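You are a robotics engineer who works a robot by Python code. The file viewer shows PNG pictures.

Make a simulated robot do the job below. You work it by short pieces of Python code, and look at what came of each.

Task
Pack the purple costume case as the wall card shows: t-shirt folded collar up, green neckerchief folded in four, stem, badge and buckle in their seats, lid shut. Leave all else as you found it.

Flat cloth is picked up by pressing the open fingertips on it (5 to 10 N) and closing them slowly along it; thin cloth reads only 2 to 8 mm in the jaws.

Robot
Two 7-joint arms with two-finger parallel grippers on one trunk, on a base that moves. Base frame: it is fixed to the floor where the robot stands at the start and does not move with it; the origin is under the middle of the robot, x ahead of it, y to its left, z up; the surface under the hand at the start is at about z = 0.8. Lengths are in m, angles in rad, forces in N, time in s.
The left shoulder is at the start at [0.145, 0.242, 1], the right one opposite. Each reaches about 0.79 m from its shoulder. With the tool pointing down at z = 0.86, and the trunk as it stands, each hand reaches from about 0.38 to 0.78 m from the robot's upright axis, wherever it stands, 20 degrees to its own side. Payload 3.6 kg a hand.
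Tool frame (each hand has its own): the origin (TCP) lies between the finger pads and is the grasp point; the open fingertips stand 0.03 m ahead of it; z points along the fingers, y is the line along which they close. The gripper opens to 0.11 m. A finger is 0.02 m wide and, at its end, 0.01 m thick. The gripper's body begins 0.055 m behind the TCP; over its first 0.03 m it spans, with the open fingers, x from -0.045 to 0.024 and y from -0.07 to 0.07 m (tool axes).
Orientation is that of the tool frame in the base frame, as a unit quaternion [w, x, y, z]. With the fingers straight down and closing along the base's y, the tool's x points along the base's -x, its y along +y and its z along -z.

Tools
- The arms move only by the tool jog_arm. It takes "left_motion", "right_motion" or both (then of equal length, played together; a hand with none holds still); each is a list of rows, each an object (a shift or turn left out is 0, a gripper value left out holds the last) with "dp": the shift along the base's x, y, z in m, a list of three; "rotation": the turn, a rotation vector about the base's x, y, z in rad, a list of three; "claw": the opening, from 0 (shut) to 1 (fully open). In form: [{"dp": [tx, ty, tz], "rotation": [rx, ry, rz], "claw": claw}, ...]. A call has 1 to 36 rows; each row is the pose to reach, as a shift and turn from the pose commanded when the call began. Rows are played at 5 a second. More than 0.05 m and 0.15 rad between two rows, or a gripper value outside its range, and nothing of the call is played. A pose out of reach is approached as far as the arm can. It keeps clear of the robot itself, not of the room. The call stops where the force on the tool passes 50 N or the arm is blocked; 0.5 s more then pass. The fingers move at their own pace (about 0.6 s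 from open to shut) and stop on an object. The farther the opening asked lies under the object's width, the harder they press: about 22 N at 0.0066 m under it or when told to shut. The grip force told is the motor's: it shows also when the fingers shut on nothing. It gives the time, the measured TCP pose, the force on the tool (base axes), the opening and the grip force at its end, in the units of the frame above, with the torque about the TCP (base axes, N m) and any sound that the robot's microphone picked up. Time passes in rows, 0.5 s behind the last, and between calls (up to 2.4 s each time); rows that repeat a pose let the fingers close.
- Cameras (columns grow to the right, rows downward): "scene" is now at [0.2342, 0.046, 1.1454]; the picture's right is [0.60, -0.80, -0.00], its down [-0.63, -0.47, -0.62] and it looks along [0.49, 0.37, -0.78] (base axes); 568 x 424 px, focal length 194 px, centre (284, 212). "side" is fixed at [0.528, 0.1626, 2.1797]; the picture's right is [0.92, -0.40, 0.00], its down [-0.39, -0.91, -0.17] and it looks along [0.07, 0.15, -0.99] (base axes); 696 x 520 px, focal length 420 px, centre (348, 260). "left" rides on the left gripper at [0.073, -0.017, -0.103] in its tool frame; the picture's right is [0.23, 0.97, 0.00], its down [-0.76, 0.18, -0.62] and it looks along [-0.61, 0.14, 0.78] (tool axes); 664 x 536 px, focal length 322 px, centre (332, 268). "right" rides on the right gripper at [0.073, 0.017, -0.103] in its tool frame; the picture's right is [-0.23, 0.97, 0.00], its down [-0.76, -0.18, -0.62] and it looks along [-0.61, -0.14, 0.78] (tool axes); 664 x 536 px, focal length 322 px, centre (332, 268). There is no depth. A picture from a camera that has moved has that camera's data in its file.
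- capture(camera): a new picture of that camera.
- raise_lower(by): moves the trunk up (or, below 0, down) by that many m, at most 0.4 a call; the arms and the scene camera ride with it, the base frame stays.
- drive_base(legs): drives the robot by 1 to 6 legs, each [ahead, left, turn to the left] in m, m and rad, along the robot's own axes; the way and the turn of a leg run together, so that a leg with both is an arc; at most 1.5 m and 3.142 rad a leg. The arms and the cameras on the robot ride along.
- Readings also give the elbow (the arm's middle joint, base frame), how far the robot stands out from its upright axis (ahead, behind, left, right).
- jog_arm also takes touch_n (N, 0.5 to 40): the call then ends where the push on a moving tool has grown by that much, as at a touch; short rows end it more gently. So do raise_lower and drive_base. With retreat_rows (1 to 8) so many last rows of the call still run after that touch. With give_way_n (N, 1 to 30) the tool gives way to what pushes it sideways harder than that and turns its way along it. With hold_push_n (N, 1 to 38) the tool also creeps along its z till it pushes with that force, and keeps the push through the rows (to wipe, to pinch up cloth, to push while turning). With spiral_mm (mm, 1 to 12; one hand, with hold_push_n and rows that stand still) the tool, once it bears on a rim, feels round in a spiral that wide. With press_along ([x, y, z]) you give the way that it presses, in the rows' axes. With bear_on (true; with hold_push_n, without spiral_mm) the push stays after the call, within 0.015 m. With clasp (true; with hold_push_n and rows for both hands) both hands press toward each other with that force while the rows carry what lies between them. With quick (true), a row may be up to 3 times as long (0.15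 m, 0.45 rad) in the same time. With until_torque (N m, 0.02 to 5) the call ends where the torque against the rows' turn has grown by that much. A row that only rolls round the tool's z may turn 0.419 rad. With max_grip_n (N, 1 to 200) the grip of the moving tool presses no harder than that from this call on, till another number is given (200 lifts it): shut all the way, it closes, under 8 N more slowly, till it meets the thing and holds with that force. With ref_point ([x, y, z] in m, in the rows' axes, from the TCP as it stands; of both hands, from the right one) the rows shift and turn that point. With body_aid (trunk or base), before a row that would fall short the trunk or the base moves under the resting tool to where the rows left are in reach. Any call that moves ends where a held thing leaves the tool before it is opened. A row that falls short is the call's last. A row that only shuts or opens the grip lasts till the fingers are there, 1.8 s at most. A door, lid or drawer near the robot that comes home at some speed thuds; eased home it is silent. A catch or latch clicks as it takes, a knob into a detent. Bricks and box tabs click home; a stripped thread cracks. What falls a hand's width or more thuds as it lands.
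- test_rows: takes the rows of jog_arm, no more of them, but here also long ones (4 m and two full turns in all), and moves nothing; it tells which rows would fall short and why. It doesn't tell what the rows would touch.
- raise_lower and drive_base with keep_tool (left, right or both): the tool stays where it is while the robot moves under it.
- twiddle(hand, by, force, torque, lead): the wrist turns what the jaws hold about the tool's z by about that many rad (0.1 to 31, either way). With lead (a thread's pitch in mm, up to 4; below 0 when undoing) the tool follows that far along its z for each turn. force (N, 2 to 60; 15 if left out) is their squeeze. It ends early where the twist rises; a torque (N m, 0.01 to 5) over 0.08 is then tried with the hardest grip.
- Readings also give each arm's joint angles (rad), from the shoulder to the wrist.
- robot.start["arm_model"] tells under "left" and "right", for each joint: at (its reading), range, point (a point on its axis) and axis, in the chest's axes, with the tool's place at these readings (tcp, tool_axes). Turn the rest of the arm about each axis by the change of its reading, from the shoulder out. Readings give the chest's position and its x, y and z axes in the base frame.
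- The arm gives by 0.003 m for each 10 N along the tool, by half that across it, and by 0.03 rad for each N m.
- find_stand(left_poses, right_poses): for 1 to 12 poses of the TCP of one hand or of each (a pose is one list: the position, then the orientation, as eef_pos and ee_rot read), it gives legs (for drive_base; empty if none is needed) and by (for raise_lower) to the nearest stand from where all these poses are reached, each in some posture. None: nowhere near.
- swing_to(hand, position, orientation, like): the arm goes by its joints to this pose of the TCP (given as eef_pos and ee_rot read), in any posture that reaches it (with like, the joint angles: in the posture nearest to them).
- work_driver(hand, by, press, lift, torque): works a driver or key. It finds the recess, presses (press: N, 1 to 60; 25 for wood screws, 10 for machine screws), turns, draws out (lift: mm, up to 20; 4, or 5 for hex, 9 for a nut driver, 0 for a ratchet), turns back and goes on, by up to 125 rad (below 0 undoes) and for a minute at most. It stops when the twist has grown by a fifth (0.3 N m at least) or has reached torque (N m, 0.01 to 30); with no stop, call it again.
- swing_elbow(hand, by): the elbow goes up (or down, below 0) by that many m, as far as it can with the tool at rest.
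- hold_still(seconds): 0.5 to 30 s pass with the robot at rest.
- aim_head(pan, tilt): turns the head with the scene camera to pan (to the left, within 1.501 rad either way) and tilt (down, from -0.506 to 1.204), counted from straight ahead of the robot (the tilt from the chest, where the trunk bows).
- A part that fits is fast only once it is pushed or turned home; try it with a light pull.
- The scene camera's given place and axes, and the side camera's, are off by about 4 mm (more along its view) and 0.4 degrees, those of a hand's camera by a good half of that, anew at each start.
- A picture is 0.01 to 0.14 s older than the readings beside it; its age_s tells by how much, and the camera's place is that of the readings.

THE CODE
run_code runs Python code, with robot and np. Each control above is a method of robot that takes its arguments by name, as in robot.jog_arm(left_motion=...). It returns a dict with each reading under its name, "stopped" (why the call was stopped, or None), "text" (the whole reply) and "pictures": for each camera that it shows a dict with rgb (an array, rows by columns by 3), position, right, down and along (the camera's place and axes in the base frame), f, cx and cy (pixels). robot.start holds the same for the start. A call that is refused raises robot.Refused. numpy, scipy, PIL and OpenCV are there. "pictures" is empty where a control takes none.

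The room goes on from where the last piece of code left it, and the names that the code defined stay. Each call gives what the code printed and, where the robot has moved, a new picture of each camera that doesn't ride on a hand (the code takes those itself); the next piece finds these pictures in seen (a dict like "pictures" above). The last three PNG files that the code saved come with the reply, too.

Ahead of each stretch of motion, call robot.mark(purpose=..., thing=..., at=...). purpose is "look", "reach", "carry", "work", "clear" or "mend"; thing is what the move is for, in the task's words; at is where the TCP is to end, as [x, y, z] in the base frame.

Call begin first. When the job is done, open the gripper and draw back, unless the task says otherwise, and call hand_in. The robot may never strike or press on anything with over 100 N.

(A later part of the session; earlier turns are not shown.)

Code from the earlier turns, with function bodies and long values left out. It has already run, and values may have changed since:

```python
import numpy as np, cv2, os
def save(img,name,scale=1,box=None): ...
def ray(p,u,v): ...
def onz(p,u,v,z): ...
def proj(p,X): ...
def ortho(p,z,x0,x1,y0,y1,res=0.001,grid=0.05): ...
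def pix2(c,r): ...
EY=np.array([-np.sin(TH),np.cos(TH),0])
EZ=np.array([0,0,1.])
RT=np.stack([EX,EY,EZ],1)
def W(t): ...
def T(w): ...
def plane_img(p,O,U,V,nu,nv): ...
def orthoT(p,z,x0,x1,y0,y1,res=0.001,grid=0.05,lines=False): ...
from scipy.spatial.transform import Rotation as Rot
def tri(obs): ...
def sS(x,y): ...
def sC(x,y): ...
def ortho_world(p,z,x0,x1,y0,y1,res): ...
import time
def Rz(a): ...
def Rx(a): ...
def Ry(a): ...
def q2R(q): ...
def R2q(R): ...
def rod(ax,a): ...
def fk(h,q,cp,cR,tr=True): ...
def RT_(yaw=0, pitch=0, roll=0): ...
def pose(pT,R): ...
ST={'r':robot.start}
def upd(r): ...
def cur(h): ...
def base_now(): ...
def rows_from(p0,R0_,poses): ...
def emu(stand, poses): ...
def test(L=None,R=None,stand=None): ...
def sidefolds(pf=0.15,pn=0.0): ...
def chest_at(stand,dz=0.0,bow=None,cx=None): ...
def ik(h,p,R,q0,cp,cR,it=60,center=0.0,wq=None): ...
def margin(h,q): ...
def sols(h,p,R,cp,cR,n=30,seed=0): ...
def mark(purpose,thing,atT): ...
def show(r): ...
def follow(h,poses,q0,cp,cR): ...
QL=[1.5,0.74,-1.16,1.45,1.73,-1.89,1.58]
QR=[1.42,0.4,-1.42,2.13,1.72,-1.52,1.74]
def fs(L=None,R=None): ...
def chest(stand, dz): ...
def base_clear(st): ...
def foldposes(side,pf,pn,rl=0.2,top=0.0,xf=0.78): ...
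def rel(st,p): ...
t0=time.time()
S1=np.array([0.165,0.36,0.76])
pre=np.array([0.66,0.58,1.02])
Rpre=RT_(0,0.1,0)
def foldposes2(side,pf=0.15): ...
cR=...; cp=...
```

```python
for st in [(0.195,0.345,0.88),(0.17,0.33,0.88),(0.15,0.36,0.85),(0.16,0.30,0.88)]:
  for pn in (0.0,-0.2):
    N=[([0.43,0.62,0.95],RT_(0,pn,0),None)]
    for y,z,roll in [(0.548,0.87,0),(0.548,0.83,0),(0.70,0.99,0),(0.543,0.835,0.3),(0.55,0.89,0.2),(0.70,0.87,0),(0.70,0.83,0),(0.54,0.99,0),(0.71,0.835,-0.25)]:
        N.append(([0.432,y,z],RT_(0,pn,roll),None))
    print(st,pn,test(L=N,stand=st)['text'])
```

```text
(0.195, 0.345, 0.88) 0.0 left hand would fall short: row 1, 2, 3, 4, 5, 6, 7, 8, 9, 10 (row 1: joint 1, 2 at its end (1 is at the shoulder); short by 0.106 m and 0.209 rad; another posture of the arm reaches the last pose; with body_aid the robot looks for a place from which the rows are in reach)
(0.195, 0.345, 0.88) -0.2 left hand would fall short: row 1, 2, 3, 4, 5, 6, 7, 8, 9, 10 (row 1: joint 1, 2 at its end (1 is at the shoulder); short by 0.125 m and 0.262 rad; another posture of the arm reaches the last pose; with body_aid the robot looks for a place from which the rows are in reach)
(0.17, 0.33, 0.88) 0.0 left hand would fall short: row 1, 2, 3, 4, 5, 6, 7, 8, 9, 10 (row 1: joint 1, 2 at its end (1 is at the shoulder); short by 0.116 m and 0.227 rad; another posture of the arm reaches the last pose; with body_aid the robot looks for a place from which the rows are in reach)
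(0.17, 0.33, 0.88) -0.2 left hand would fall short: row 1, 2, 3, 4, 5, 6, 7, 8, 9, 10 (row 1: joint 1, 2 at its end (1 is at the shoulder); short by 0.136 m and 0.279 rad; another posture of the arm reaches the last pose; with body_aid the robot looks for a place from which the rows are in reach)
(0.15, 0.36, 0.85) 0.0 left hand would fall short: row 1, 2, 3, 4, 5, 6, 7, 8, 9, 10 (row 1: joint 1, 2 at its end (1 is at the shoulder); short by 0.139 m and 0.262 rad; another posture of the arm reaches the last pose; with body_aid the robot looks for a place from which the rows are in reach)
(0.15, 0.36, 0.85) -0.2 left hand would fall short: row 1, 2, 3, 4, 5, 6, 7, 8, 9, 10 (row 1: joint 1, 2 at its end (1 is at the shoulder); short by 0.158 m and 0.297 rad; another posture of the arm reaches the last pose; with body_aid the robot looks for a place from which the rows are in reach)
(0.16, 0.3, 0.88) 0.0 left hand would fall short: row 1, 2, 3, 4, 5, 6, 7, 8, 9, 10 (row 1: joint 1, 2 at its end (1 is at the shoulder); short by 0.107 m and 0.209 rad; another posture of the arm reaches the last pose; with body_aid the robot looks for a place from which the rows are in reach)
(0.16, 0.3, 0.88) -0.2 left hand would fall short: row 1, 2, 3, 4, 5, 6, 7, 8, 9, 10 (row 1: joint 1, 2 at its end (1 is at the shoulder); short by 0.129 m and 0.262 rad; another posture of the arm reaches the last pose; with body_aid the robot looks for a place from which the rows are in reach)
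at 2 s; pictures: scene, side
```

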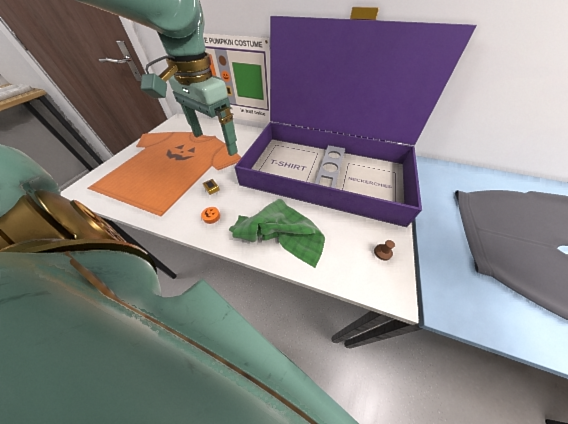

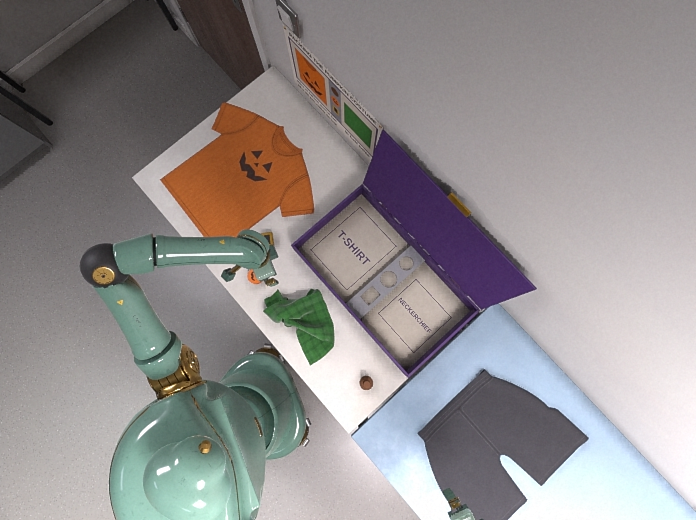

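```python
S1=np.array([0.18,0.34,0.87])
def now_chest():
    r=ST['r']; return T(r['chest position']),RT.T@np.array(r['chest axes']).T
cp,cR=now_chest()
tL=emu(S1,[([0.40,0.70,0.99],RT_(0,0,0),None)])[0]
tR=emu(S1,[([0.72,0.53,1.0],RT_(0,0.15,0),None)])[0]
qL,e1,p1=ik('left',tL[0],tL[1],QL,cp,cR,60,0.12); qR,e2,p2=ik('right',tR[0],tR[1],[1.7,0.85,-1.33,1.67,1.95,-1.89,2.14],cp,cR,30,0.12)
print(tL[0],rel(base_now(),tL[0]),qL,e1,p1[3]);print(tR[0],rel(base_now(),tR[0]),qR,e2,p2[3])
for h,q1 in (('left',qL),('right',qR)):
    q0=np.array(ST['r'][h+'_joint angles'])
    for s_ in np.linspace(0,1,6):
        p,Rr,pts,_=fk(h,q0+(q1-q0)*s_,cp,cR); print(h,p,Rr[:,2],pts[3])
```

```text
[ 0.414 -0.069  0.99 ] [0.417 0.064] [ 1.973  0.457 -1.593  2.017  2.359 -1.886  1.294] 9.234072470603794e-06 [0.474 0.215 1.18 ]
[ 0.376 -0.429  1.   ] [ 0.493 -0.29 ] [ 2.086  0.98  -1.747  1.948  2.265 -1.982  2.468] 2.5200594134957056e-05 [ 0.117 -0.55   1.179]
left [0.498 0.271 1.049] [-0.004  0.003 -1.   ] [0.265 0.415 1.329]
left [0.488 0.281 1.004] [-0.038 -0.281 -0.959] [0.25  0.484 1.225]
left [0.487 0.209 0.962] [-0.148 -0.475 -0.867] [0.294 0.485 1.122]
left [0.477 0.094 0.957] [-0.282 -0.476 -0.833] [0.376 0.425 1.071]
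left [ 0.445 -0.008  0.975] [-0.282 -0.282 -0.917] [0.451 0.326 1.096]
left [ 0.414 -0.069  0.99 ] [-0. -0. -1.] [0.474 0.215 1.18 ]
right [ 0.448 -0.527  1.105] [ 0.    -0.003 -1.   ] [ 0.174 -0.517  1.202]
right [ 0.519 -0.413  1.128] [ 0.414  0.466 -0.781] [ 0.163 -0.524  1.197]
right [ 0.563 -0.342  1.236] [ 0.706  0.701 -0.105] [ 0.152 -0.532  1.193]
right [ 0.597 -0.409  1.254] [0.97  0.218 0.107] [ 0.141 -0.538  1.188]
right [ 0.547 -0.456  1.105] [ 0.818 -0.156 -0.554] [ 0.129 -0.544  1.183]
right [ 0.376 -0.429  1.   ] [ 0.056 -0.139 -0.989] [ 0.117 -0.55   1.179]
at 2 s; pictures: none, as the robot has not moved
```

```python
def swing(h,p,R,like=None):
    kw=dict(hand=h,position=[float(v) for v in W(p)],orientation=R2q(RT@R))
    if like is not None: kw['like']=[float(v) for v in like]
    return show(robot.swing_to(**kw))
mark('reach','t-shirt',tR[0]); swing('right',tR[0],tR[1],qR)
mark('reach','t-shirt',tL[0]); swing('left',tL[0],tL[1],qL)
def bothfolds(pf=0.15,pn=0):
    F=[];N=[]
    for y,z,roll in [(0.54,0.87,0),(0.54,0.83,0),(0.69,0.99,0),(0.535,0.835,0.3),(0.55,0.89,0.2),(0.695,0.87,0),(0.695,0.83,0),(0.53,0.99,0),(0.70,0.835,-0.25),(0.69,0.89,-0.1)]:
        F.append(([0.793,y-0.008,z],RT_(0,pf,roll),None)); N.append(([0.432,y+0.008,z],RT_(0,pn,roll),None))
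    return N,F
for st in [(0.195,0.345,0.88),(0.18,0.34,0.87),(0.17,0.35,0.88),(0.15,0.39,0.85),(0.16,0.30,0.88)]:
    print(st,test(*bothfolds(),stand=st)['text'])
```

```text
t 7.7 stopped None
left [0.497 0.271 1.049] F [-0.5  0.3  0.2] w 0.11 g 0.1 q [ 0.23  2.3  -0.11  2.06  2.62 -1.42  0.72] elb [0.263 0.415 1.328]
right [ 0.377 -0.429  0.999] F [-0.1 -0.4 -0.3] w 0.11 g 0.1 q [ 2.12  0.98 -1.79  1.95  2.26 -1.95  2.45] elb [ 0.116 -0.549  1.183]
t 11.8 stopped None
left [ 0.414 -0.069  0.99 ] F [-0.5  0.2 -0.1] w 0.11 g 0.0 q [ 2.    0.46 -1.62  2.02  2.36 -1.85  1.27] elb [0.472 0.215 1.187]
right [ 0.377 -0.429  0.999] F [ 0.3 -0.5 -0.1] w 0.11 g 0.1 q [ 2.09  0.98 -1.75  1.95  2.26 -1.97  2.46] elb [ 0.115 -0.55   1.179]
(0.195, 0.345, 0.88) left hand would fall short: row 4, 5 (row 4: the arm would meet the robot's body; short by 0.027 m and 0.035 rad; another posture of the arm reaches the last pose; with body_aid the robot looks for a place from which the rows are in reach)
(0.18, 0.34, 0.87) every row is in reach
(0.17, 0.35, 0.88) every row is in reach
(0.15, 0.39, 0.85) every row is in reach
(0.16, 0.3, 0.88) right hand would fall short: row 9, 10 (row 9: the arm is stretched; short by 0.043 m and 0.052 rad; another posture of the arm reaches the last pose; with body_aid the robot looks for a place from which the rows are in reach)
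at 12 s; pictures: scene, side
```

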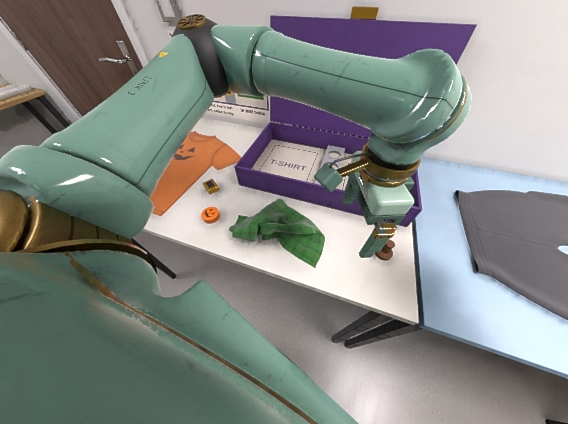

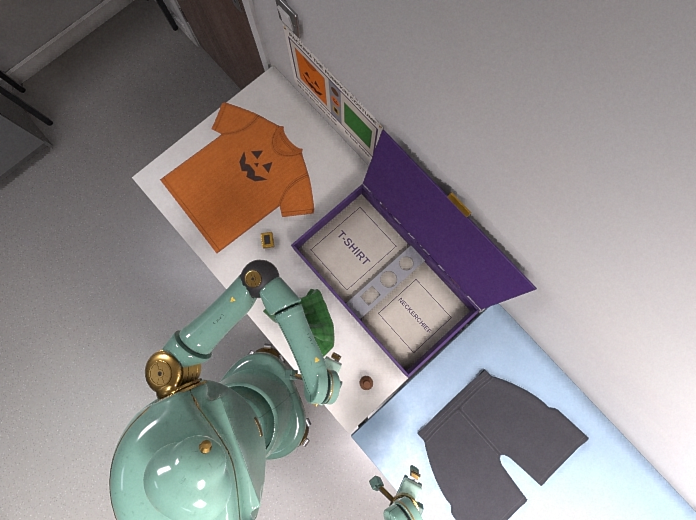

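```python
P2={k:v for k,v in seen.items()}
P2['left']=robot.capture(camera='left')['pictures']['left']
def leg_to(st):
    bx,by,ba=base_now(); d=Rz(-ba)[:2,:2]@np.array([st[0]-bx,st[1]-by]); t=st[2]-ba
    k=np.sinc(t/2/np.pi); v=Rz(-t/2)[:2,:2]@d/k
    return [float(v[0]),float(v[1]),float(t)]
S1=np.array([0.165,0.365,0.87])
print(test(*bothfolds(),stand=S1)['text'],leg_to(S1))
mark('reach','t-shirt',[0.72,0.55,1.0])
r=show(robot.drive_base(legs=[leg_to(S1)])); print(base_now())
r=show(robot.aim_head(pan=-0.4,tilt=0.62))
```

```text
every row is in reach [0.2761608566586172, 0.32362750251044015, 1.1871405823669567]
t 23.3 stopped None
left [0.382 0.723 0.99 ] F [-0.1 -0.5 -0.1] w 0.11 g 0.0 q [ 2.    0.46 -1.62  2.02  2.36 -1.85  1.27] elb [0.139 0.879 1.187]
right [0.704 0.556 0.999] F [ 0.2 -0.1 -0.1] w 0.11 g 0.1 q [ 2.09  0.98 -1.75  1.95  2.26 -1.97  2.46] elb [0.721 0.27  1.179]
(np.float64(0.1699716197921182), np.float64(0.3642716410389966), np.float64(0.8798594176330434))
t 25.0 stopped None
left [0.382 0.723 0.99 ] F [-0.1 -0.5 -0.1] w 0.11 g 0.1 q [ 2.    0.46 -1.62  2.02  2.36 -1.85  1.27] elb [0.139 0.879 1.187]
right [0.704 0.556 0.999] F [ 0.1 -0.1  0. ] w 0.11 g 0.0 q [ 2.09  0.98 -1.75  1.95  2.26 -1.97  2.46] elb [0.721 0.269 1.179]
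at 25 s; pictures: scene, side
```

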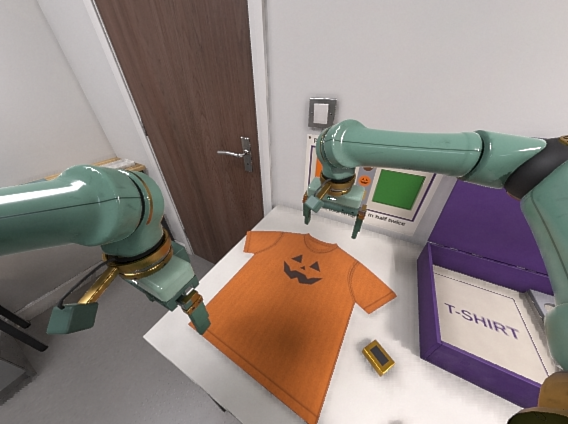

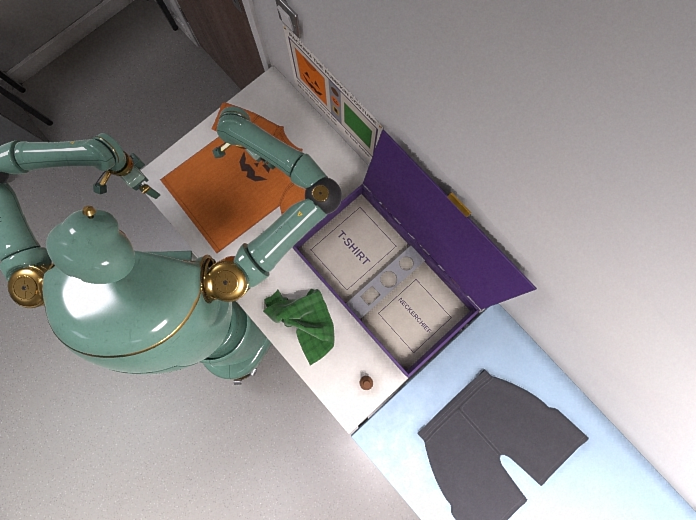

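```python
def cap(*cams):
    return {c:robot.capture(camera=c)['pictures'][c] for c in cams}
P3=cap('scene','side','left','right')
ims=[orthoT(P3[c],0.797,0.33,0.93,0.3,0.92,0.001) for c in ('scene','left','right')]+[orthoT(P2['side'],0.797,0.33,0.93,0.3,0.92,0.001)]
save(np.vstack([np.hstack(ims[:2]),np.hstack(ims[2:])]),'o.png',1.2)
save(np.hstack([P3['left']['rgb'],P3['right']['rgb']]),'lr.png',1.4)
```

```text
at 25 s; pictures: o.png, lr.png
```

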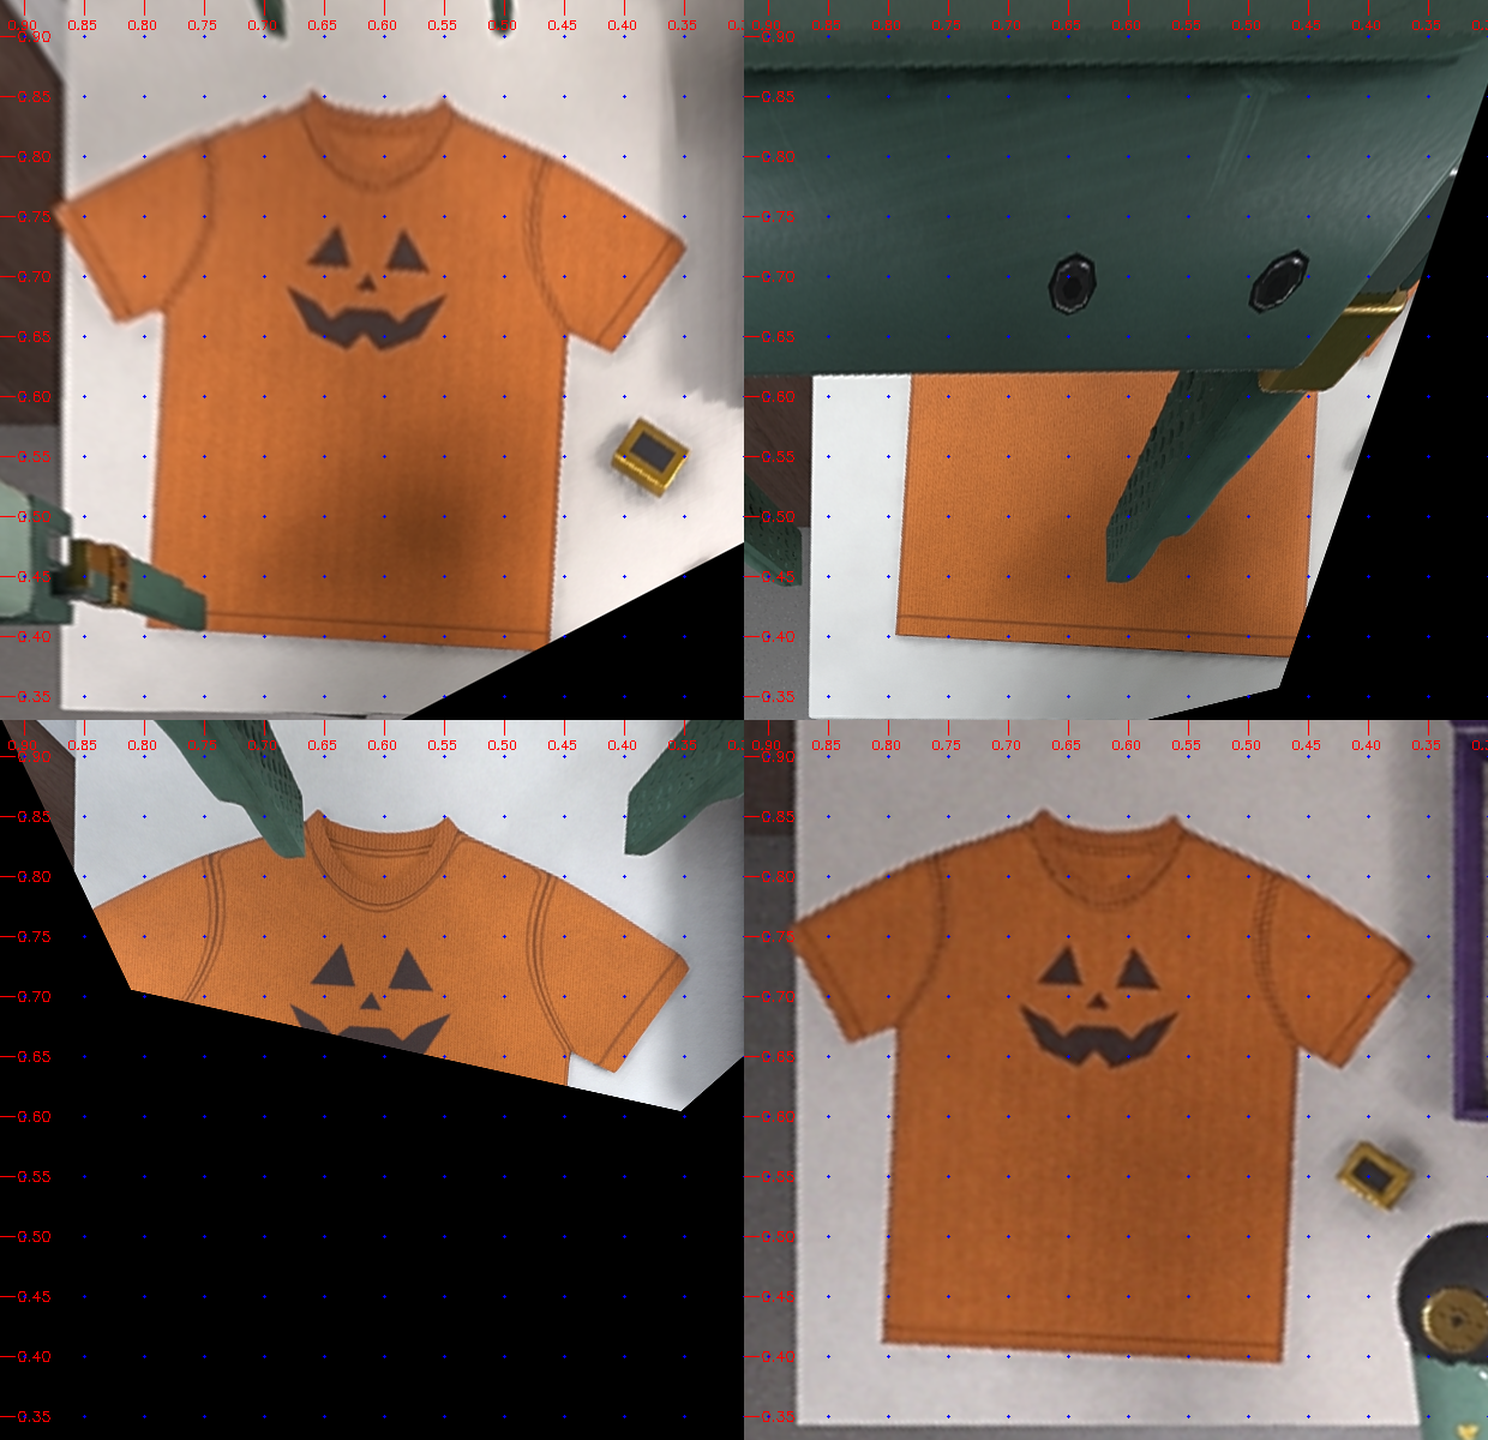

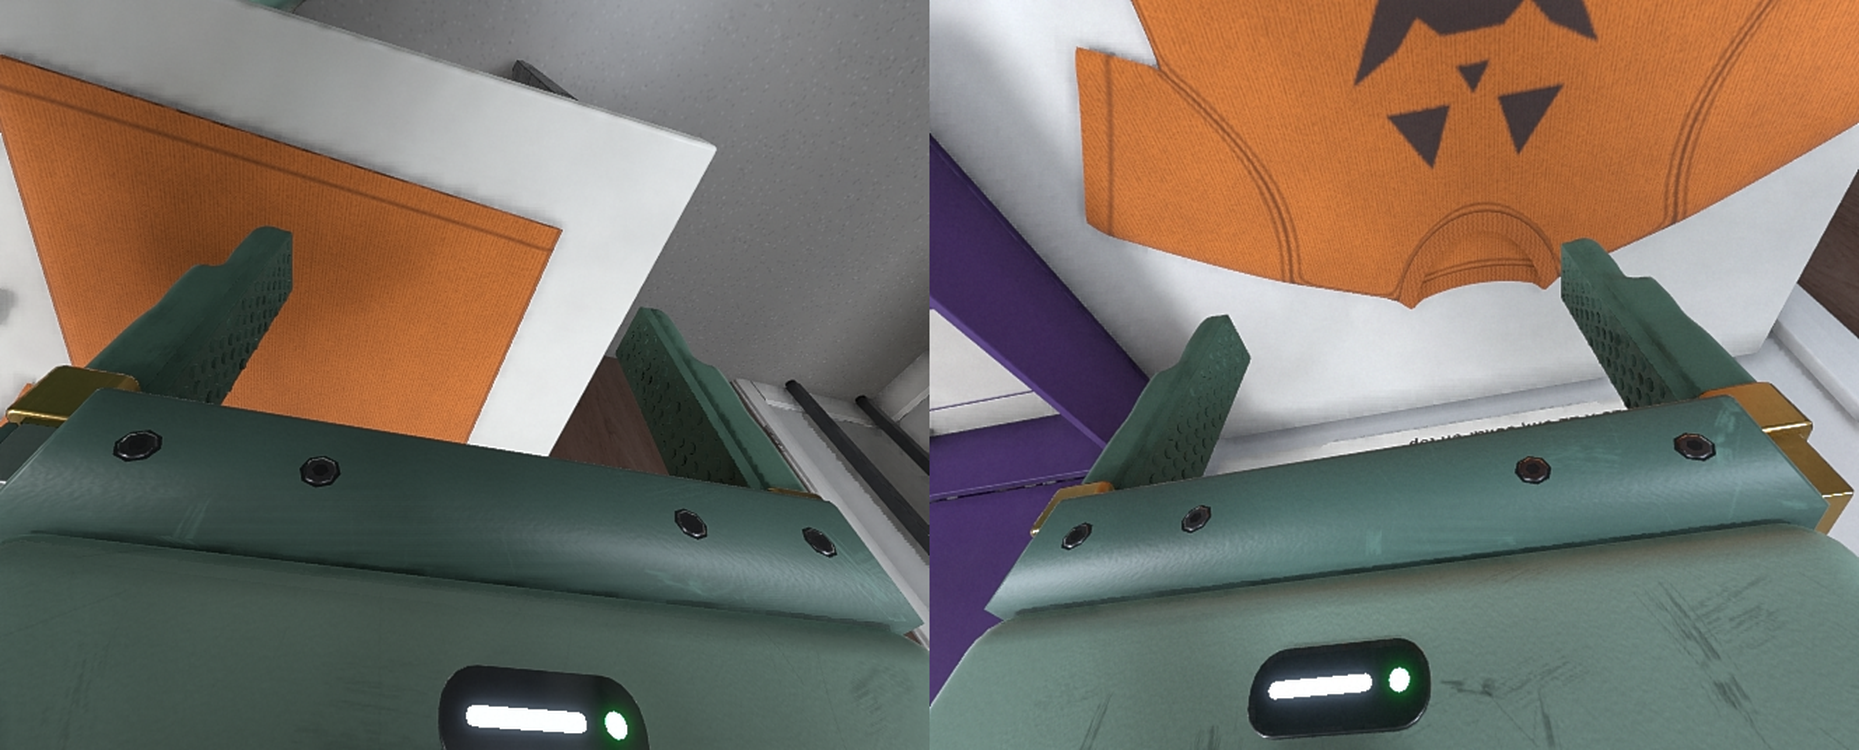

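```python
from scipy.interpolate import PchipInterpolator,CubicHermiteSpline
def path(h,keys,start=None):
    # keys: (row index, position, rotation, claw or None); smooth, at rest at both ends
    p0,R0_=start or cur(h); c0=min(1,ST['r'][h+'_gripper_width']/0.11)
    ts=[0];V=[np.r_[p0,0,0,0]];tc=[0];C=[c0]
    for t,p,R,c in keys:
        ts.append(t);V.append(np.r_[p,Rot.from_matrix(R@R0_.T).as_rotvec()])
        if c is not None: tc.append(t);C.append(c)
    V=np.array(V);ts=np.array(ts,float)
    d=PchipInterpolator(ts,V).derivative()(ts); d[0]*=0.3;d[-1]*=0.2
    f=CubicHermiteSpline(ts,V,d);out=[]
    for t in range(1,int(round(ts[-1]))+1):
        v=f(t); out.append((v[:3],Rot.from_rotvec(v[3:]).as_matrix()@R0_,float(np.interp(t,tc,C)) if len(C)>1 else None))
    return out
def go(L=None,R=None,check=True,**kw):
    mo={}
    for h,ps in (('left',L),('right',R)):
        if ps is not None: mo[h+'_motion']=rows_from(*cur(h),ps)
    if check:
        t=robot.test_rows(**mo)
        if 'every row is in reach' not in t['text']:
            print('NOT PLAYED:',t['text']); return None
    r=robot.jog_arm(**mo,**kw); show(r)
    extra=[l for l in r['text'].split('\n') if not any(l.startswith(k) for k in ('time','left_e','right_e','left_contact','right_contact','left_t','right_t','left_g','right_g','left_j','right_j','trunk','robot x','stands','chest','head'))]
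    if extra: print(extra)
    return r
def still(n,claws=None): return [{'claw':float(claws[i])} if claws is not None else {'dp':[0,0,0]} for i in range(n)]
ya=-0.052
pF=np.array([0.792,0.5115]);pN=np.array([0.422,0.531])
L=path('left',[(7,[0.41,0.57,0.90],RT_(ya),0.46),(12,[*pN,0.842],RT_(ya),None)])
R=path('right',[(7,[0.78,0.52,0.89],RT_(ya,0.05),0.46),(12,[*pF,0.842],RT_(ya,0.03),None)])
def foldR(lift=0.165,inw=0.155,end=0.0,roll=0.3):
    out={}
    for h,p,pt in (('left',pN,0),('right',pF,0.03)):
        out[h]=[([p[0],p[1],0.83],RT_(ya,pt),None),([p[0]+0.008,p[1]+inw,0.83+lift],RT_(ya,pt),None),([p[0],p[1]+end,0.835],RT_(ya,pt,roll),None)]
    return out['left'],out['right']
a,b=foldR(); print(test(L+a,R+b)['text'])
```

```text
left hand would fall short: row 15 (row 15: the arm would meet the robot's body; short by 0.032 m and 0.035 rad; the last pose is in reach with the trunk moved by 0.05 m; with body_aid the robot looks for a place from which the rows are in reach)
at 25 s; pictures: scene, side
```

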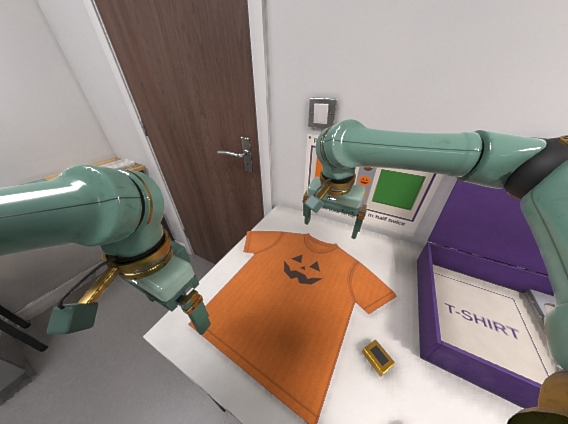

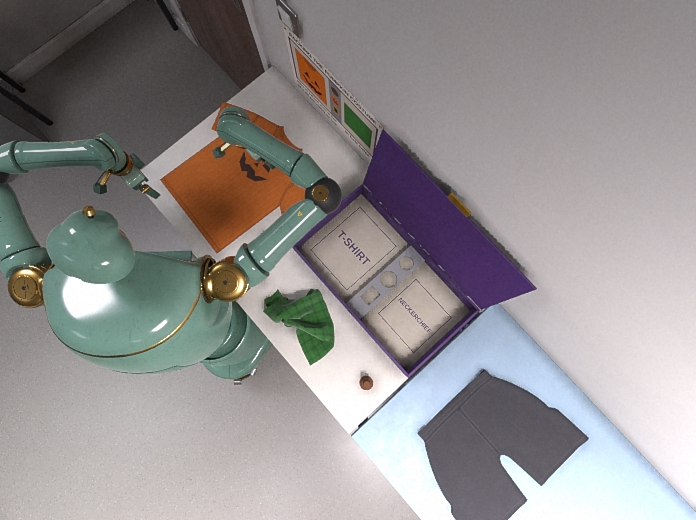

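```python
def trial(pn0,pn1,roll,end,side='R',pf0=0.03,pf1=0.03,dy=0):
    sg=1 if side=='R' else -1
    n=pN+[0,dy] if side=='R' else pN+[0.0097,0.186+dy]; f=pF+[0,dy] if side=='R' else pF+[0.0097,0.186+dy]
    A=[([*n,0.87],RT_(ya,pn0),None),([*n,0.83],RT_(ya,pn0),None),([n[0],n[1]+0.155*sg,0.995],RT_(ya,pn0),None),([n[0],n[1]+end,0.835],RT_(ya,pn1,roll*sg),None),([n[0],n[1]+end-0.02*sg,0.89],RT_(ya,pn1,roll*sg*0.5),None)]
    B=[([*f,0.87],RT_(ya,pf0),None),([*f,0.83],RT_(ya,pf0),None),([f[0],f[1]+0.155*sg,0.995],RT_(ya,pf0),None),([f[0],f[1]+end,0.835],RT_(ya,pf1,roll*sg),None),([f[0],f[1]+end,0.89],RT_(ya,pf1,roll*sg*0.5),None)]
    return test(A,B)['text'][:150]
for a in [(0,0,0.0,-0.01),(0,0,0.15,-0.005),(-0.1,-0.15,0.3,-0.005),(-0.15,-0.2,0.3,-0.005),(-0.15,-0.25,0.3,-0.01),(-0.1,-0.15,0.2,-0.005)]: print('R',a,trial(*a))
for dy in (0,-0.025):
  for pf0,pf1,roll in [(0.03,0.03,0.0),(0.15,0.15,0.0),(0.15,0.2,0.2),(0.15,0.25,0.3)]: print('L',dy,pf0,pf1,roll,trial(0,0,roll,0.005,'L',pf0,pf1,dy))
```

```text
R (0, 0, 0.0, -0.01) left hand would fall short: row 1, 5 (row 1: the arm would meet the robot's body; short by 0.004 m and 0.0 rad; the last pose is in reach with the tru
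R (0, 0, 0.15, -0.005) left hand would fall short: row 1, 4, 5 (row 1: the arm would meet the robot's body; short by 0.004 m and 0.0 rad; the last pose is in reach with the 
R (-0.1, -0.15, 0.3, -0.005) left hand would fall short: row 4, 5 (row 4: the arm would meet the robot's body; short by 0.007 m and 0.017 rad; the last pose is in reach with the t
R (-0.15, -0.2, 0.3, -0.005) left hand would fall short: row 5 (row 5: the arm would meet the robot's body; short by 0.049 m and 0.122 rad; the last pose is in reach with the trun
R (-0.15, -0.25, 0.3, -0.01) left hand would fall short: row 5 (row 5: the arm would meet the robot's body; short by 0.034 m and 0.087 rad; the last pose is in reach with the trun
R (-0.1, -0.15, 0.2, -0.005) left hand would fall short: row 5 (row 5: the arm would meet the robot's body; short by 0.049 m and 0.087 rad; the last pose is in reach with the trun
L 0 0.03 0.03 0.0 every row is in reach
L 0 0.15 0.15 0.0 every row is in reach
L 0 0.15 0.2 0.2 every row is in reach
L 0 0.15 0.25 0.3 every row is in reach
L -0.025 0.03 0.03 0.0 every row is in reach
L -0.025 0.15 0.15 0.0 every row is in reach
L -0.025 0.15 0.2 0.2 every row is in reach
L -0.025 0.15 0.25 0.3 every row is in reach
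at 25 s; pictures: scene, side
```

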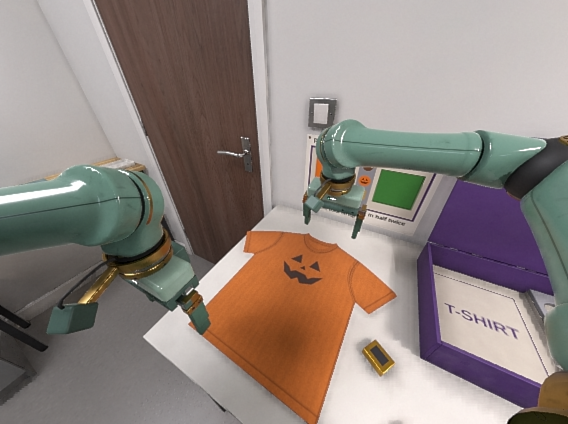

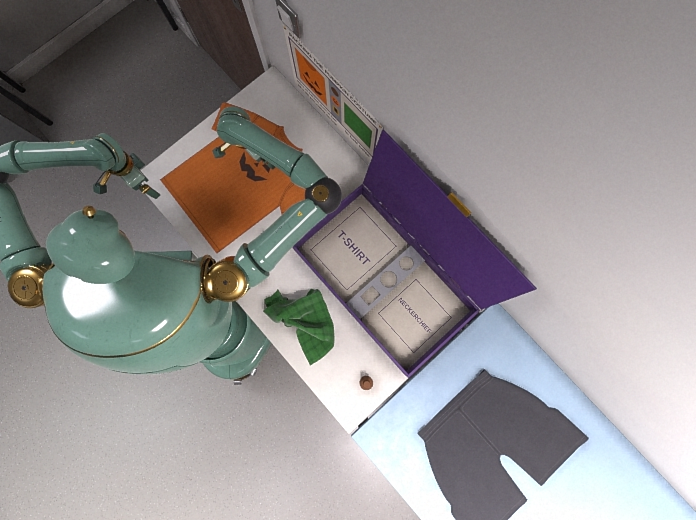

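```python
ZT=0.797
def tip(p,R,c=None): return (np.asarray(p,float)-0.03*R[:,2],R,c)
def key(t,p,R,c=None): return (t,*tip(p,R,c))
def tipnow(h): p,R=cur(h); return p+0.03*R[:,2]
pN=np.array([0.428,0.717]);pF=np.array([0.801,0.6975]);PF=0.12
for end,roll in ((0.03,0.25),(0.02,0.25),(0.02,0.15)):
    A=[tip([*pN,ZT+0.04],RT_(ya)),tip([*pN,ZT],RT_(ya)),tip([pN[0]-0.008,pN[1]-0.15,ZT+0.165],RT_(ya)),tip([pN[0],pN[1]+end,ZT+0.012],RT_(ya,0,-roll)),tip([pN[0],pN[1]+end,ZT+0.07],RT_(ya,0,-0.1))]
    B=[tip([*pF,ZT+0.04],RT_(ya,PF)),tip([*pF,ZT],RT_(ya,PF)),tip([pF[0]-0.008,pF[1]-0.15,ZT+0.165],RT_(ya,PF)),tip([pF[0],pF[1]+end,ZT+0.012],RT_(ya,PF,-roll)),tip([pF[0],pF[1]+end,ZT+0.07],RT_(ya,PF,-0.1))]
    print(end,roll,test(A,B)['text'])
L=path('left',[key(7,[0.422,0.718,0.86],RT_(ya),0.46),key(11,[*pN,ZT+0.014],RT_(ya))])
R=path('right',[key(7,[0.785,0.68,0.86],RT_(ya,PF),0.46),key(11,[*pF,ZT+0.014],RT_(ya,PF))])
mark('reach','t-shirt',R[-1][0])
r=go(L,R)
Pk=cap('left','right')
ims=[orthoT(Pk['left'],ZT,0.33,0.53,0.6,0.84,0.0004,0.02),orthoT(Pk['right'],ZT,0.70,0.90,0.58,0.82,0.0004,0.02)]
save(np.hstack(ims),'o.png',1.3)
```

```text
0.03 0.25 right hand would fall short: row 4, 5 (row 4: the arm is stretched; short by 0.027 m and 0.035 rad; another posture of the arm reaches the last pose; with body_aid the robot looks for a place from which the rows are in reach)
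0.02 0.25 right hand would fall short: row 4 (row 4: the arm is stretched; short by 0.018 m and 0.017 rad; another posture of the arm reaches the last pose; with body_aid the robot looks for a place from which the rows are in reach)
0.02 0.15 every row is in reach
t 28.4 stopped None
left [0.428 0.716 0.841] F [-0.3 -0.5 -0.1] w 0.051 g 0.0 q [ 1.64  0.31 -1.7   1.81  1.92 -1.72  1.12] elb [0.182 0.865 1.076]
right [0.797 0.697 0.842] F [0.2 0.  0.4] w 0.051 g 0.0 q [ 1.66  0.48 -1.66  0.96  1.93 -1.63  1.93] elb [0.687 0.426 1.084]
["left joints allow a turn about the tool's z of: [4.538, -2.443]", "right joints allow a turn about the tool's z of: [1.047, -4.887]"]
at 28 s; pictures: scene, side, o.png
```

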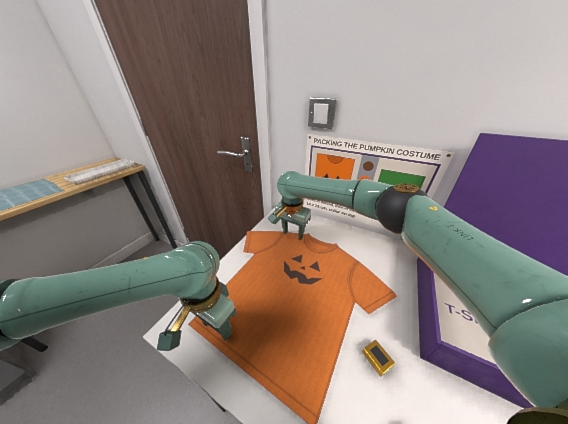

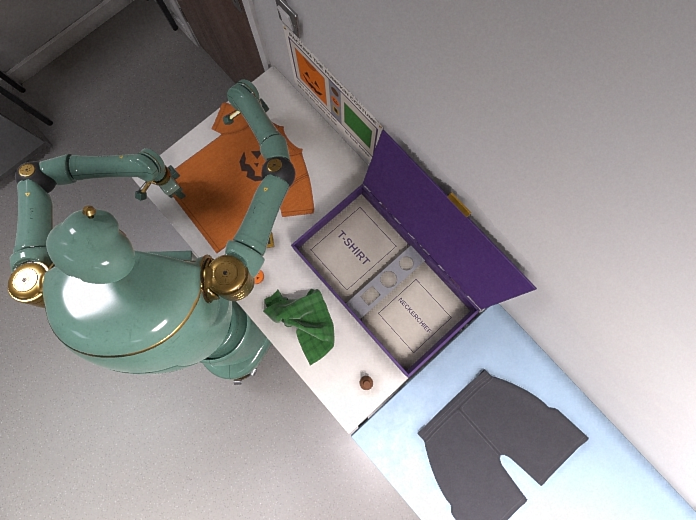

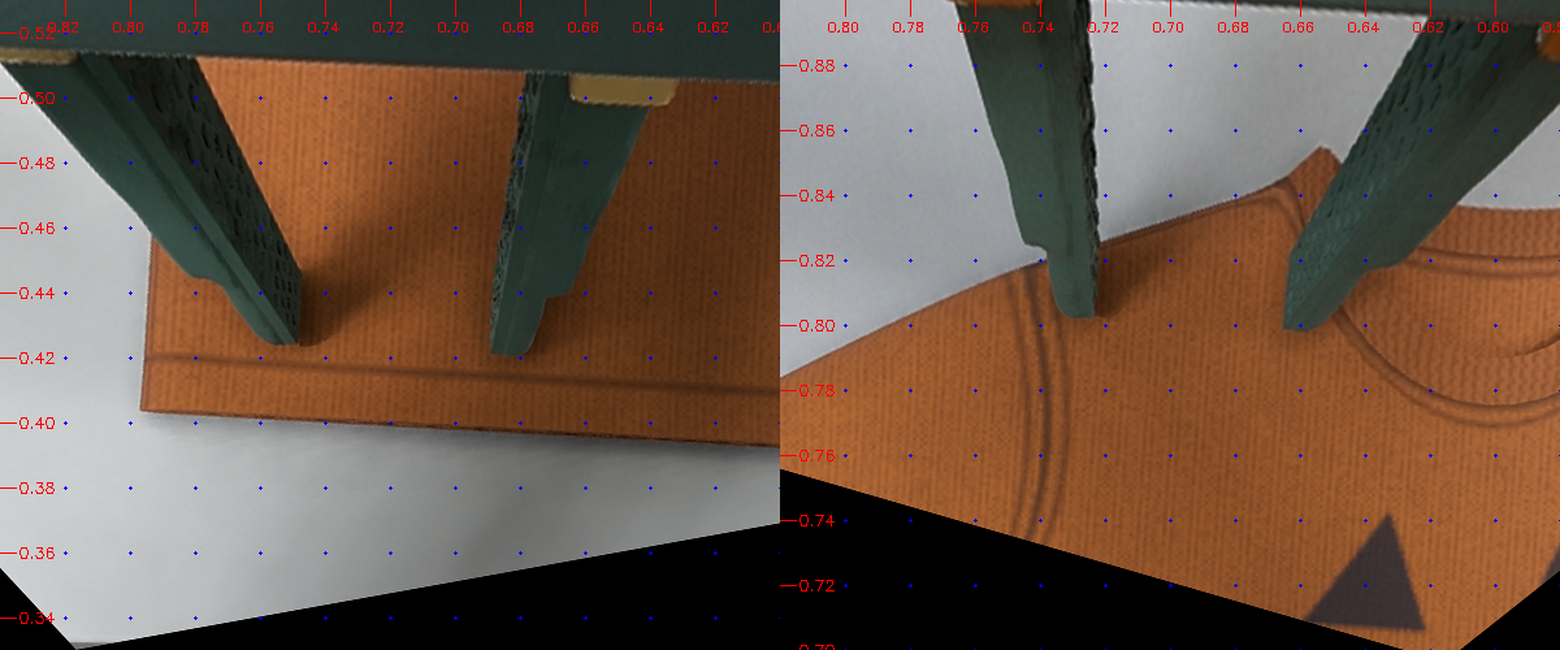

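```python
pc=seen['scene']
i2=plane_img(pc,W([0.975,0.80,1.14]),-EY*0.0004,-EZ*0.0004,1200,750); save(i2,'card.png')
mark('work','t-shirt',cur('right')[0]-[0,0,0.012])
r=show(robot.jog_arm(left_motion=still(8),right_motion=still(8),hold_push_n=7)); print(r['text'])
print(tipnow('left'),tipnow('right'))
```

```text
t 30.7 stopped None
left [0.428 0.717 0.832] F [-1.4 -0.1  8.6] w 0.051 g 0.1 q [ 1.62  0.31 -1.71  1.8   1.9  -1.71  1.1 ] elb [0.182 0.864 1.07 ]
right [0.798 0.698 0.831] F [0.4 1.2 6.7] w 0.0501 g 0.2 q [ 1.63  0.46 -1.66  0.92  1.92 -1.61  1.9 ] elb [0.684 0.43  1.077]
time: 30.7
left_eef_pos: [0.1799, 0.8152, 0.8324]
left_ee_rot: [0.002, -0.134, 0.991, -0.001]
left_contact_force: [-1.3, -0.5, 8.6]
left_mean force: [-0.48, -0.26, 4.55]
left_torque: [0.04, 0.01, 0.0]
left_gripper_width: 0.051
left_grasp_force: 0.1
left_joint angles: [1.618, 0.307, -1.709, 1.796, 1.899, -1.707, 1.105]
left_elbow: [-0.1001, 0.877, 1.07]
right_eef_pos: [0.5369, 0.9143, 0.8305]
right_ee_rot: [0.058, -0.134, 0.989, 0.01]
right_contact_force: [0.0, 1.3, 6.7]
right_mean force: [0.25, 0.34, 4.01]
right_torque: [-0.17, 0.07, -0.01]
right_gripper_width: 0.0501
right_grasp_force: 0.2
right_joint angles: [1.63, 0.461, -1.655, 0.92, 1.915, -1.609, 1.901]
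right_elbow: [0.5129, 0.6241, 1.077]
left joints allow a turn about the tool's z of: [4.538, -2.443]
right joints allow a turn about the tool's z of: [1.047, -4.887]
trunk travel left (down, up): [-0.24, 0.523]
robot x, y, heading: [0.0463, 0.3992, 1.201]
stands out: [0.72, 0.33, 0.37, 0.42]
chest position: [0.071, 0.4652, 1.1267]
chest axes: [[0.3554, 0.9117, -0.2063], [-0.9317, 0.3631, -0.0003], [0.0746, 0.1923, 0.9785]]
head pan, tilt: [-0.4, 0.62]
[0.428 0.717 0.802] [0.802 0.698 0.801]
at 31 s; pictures: scene, side, card.png
```

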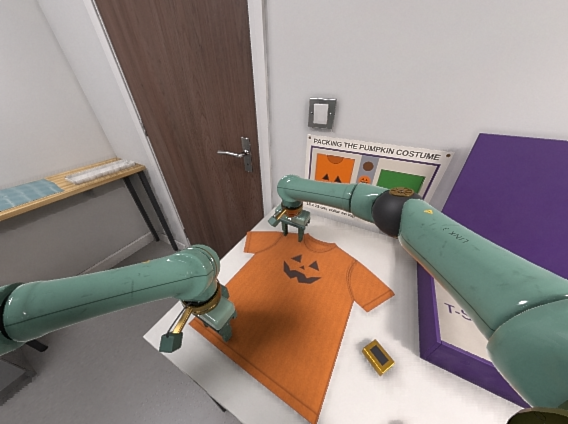

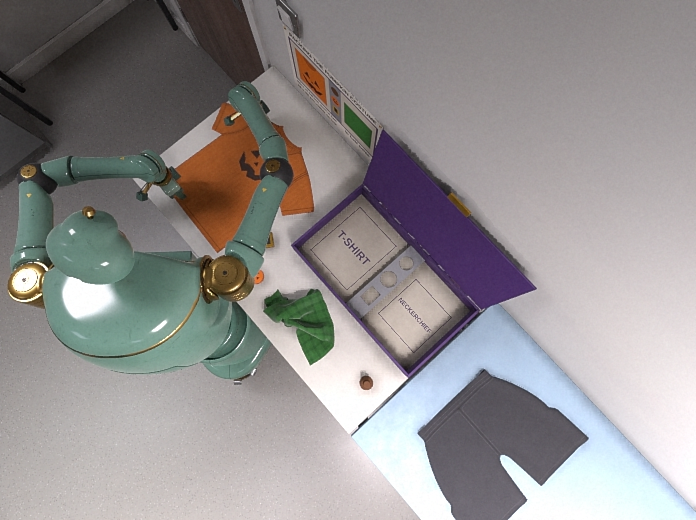

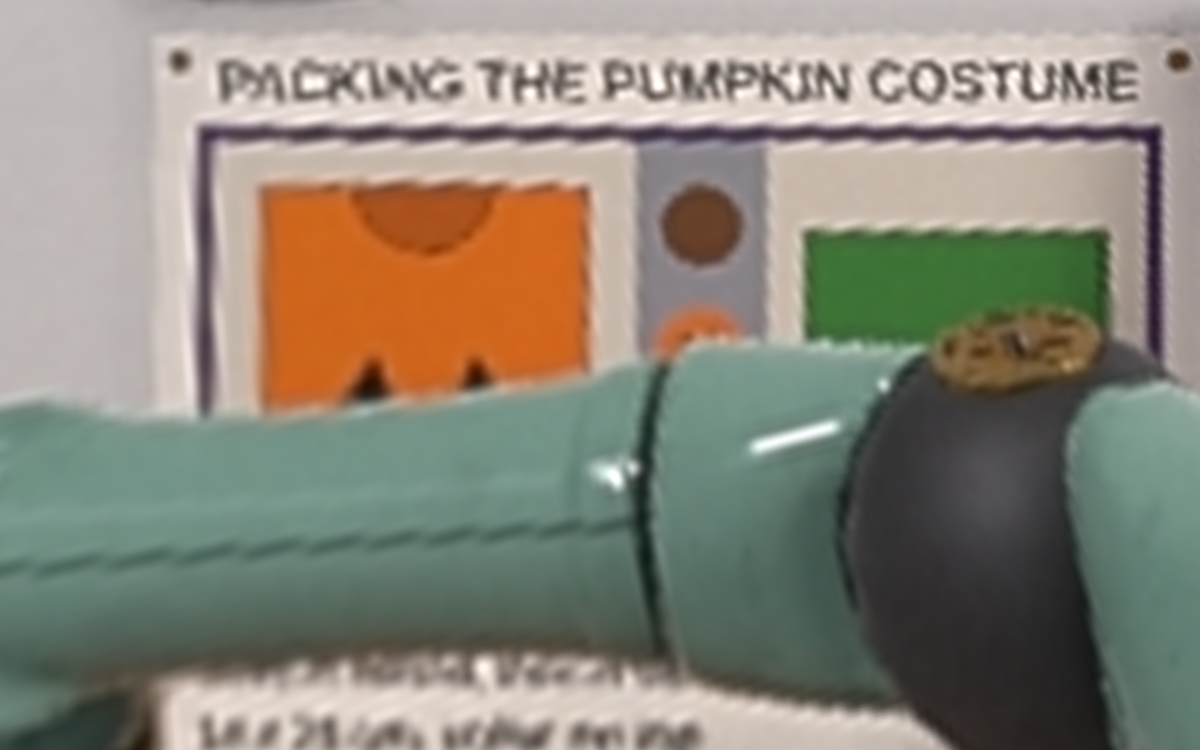

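```python
ZT=0.800
for h in ('left','right'): print(h,cur(h)[1].round(4),T(ST['r'][h+'_torque']))
print(RT_(ya,PF).round(4))
```

```text
left [[-0.999  0.052  0.004]
 [ 0.052  0.999 -0.003]
 [-0.004 -0.003 -1.   ]] [ 0.041 -0.003  0.   ]
right [[-0.992  0.051  0.117]
 [ 0.052  0.999 -0.002]
 [-0.117  0.004 -0.993]] [-0.139  0.12  -0.01 ]
[[-0.992  0.052  0.12 ]
 [ 0.052  0.999  0.   ]
 [-0.12   0.006 -0.993]]
at 31 s; pictures: none, as the robot has not moved
```

```python
def closing(c0,n=10,hold=3,rot=None):
    cl=[c0]+list(np.linspace(c0,0,n+1)[1:])+[0]*hold
    return [dict(claw=float(c),**({'rotation':[float(v) for v in W(rot)]} if rot is not None else {})) for c in cl]
r=show(robot.jog_arm(left_motion=closing(0.46),right_motion=closing(0.46,rot=[-0.012,0,0]),hold_push_n=7))
print(tipnow('left'),tipnow('right'))
Pk=cap('left','right'); save(np.hstack([Pk['left']['rgb'],Pk['right']['rgb']]),'lr.png',1.4)
```

```text
t 40.3 stopped None
left [0.428 0.716 0.833] F [-0.8  0.1  6.5] w 0.0053 g 3.9 q [ 1.62  0.3  -1.71  1.8   1.9  -1.71  1.11] elb [0.183 0.862 1.071]
right [0.799 0.698 0.83 ] F [-0.9 -0.3  7. ] w 0.005 g 6.6 q [ 1.63  0.46 -1.65  0.92  1.92 -1.61  1.9 ] elb [0.684 0.43  1.077]
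[0.428 0.716 0.803] [0.802 0.697 0.801]
at 40 s; pictures: scene, side, lr.png
```

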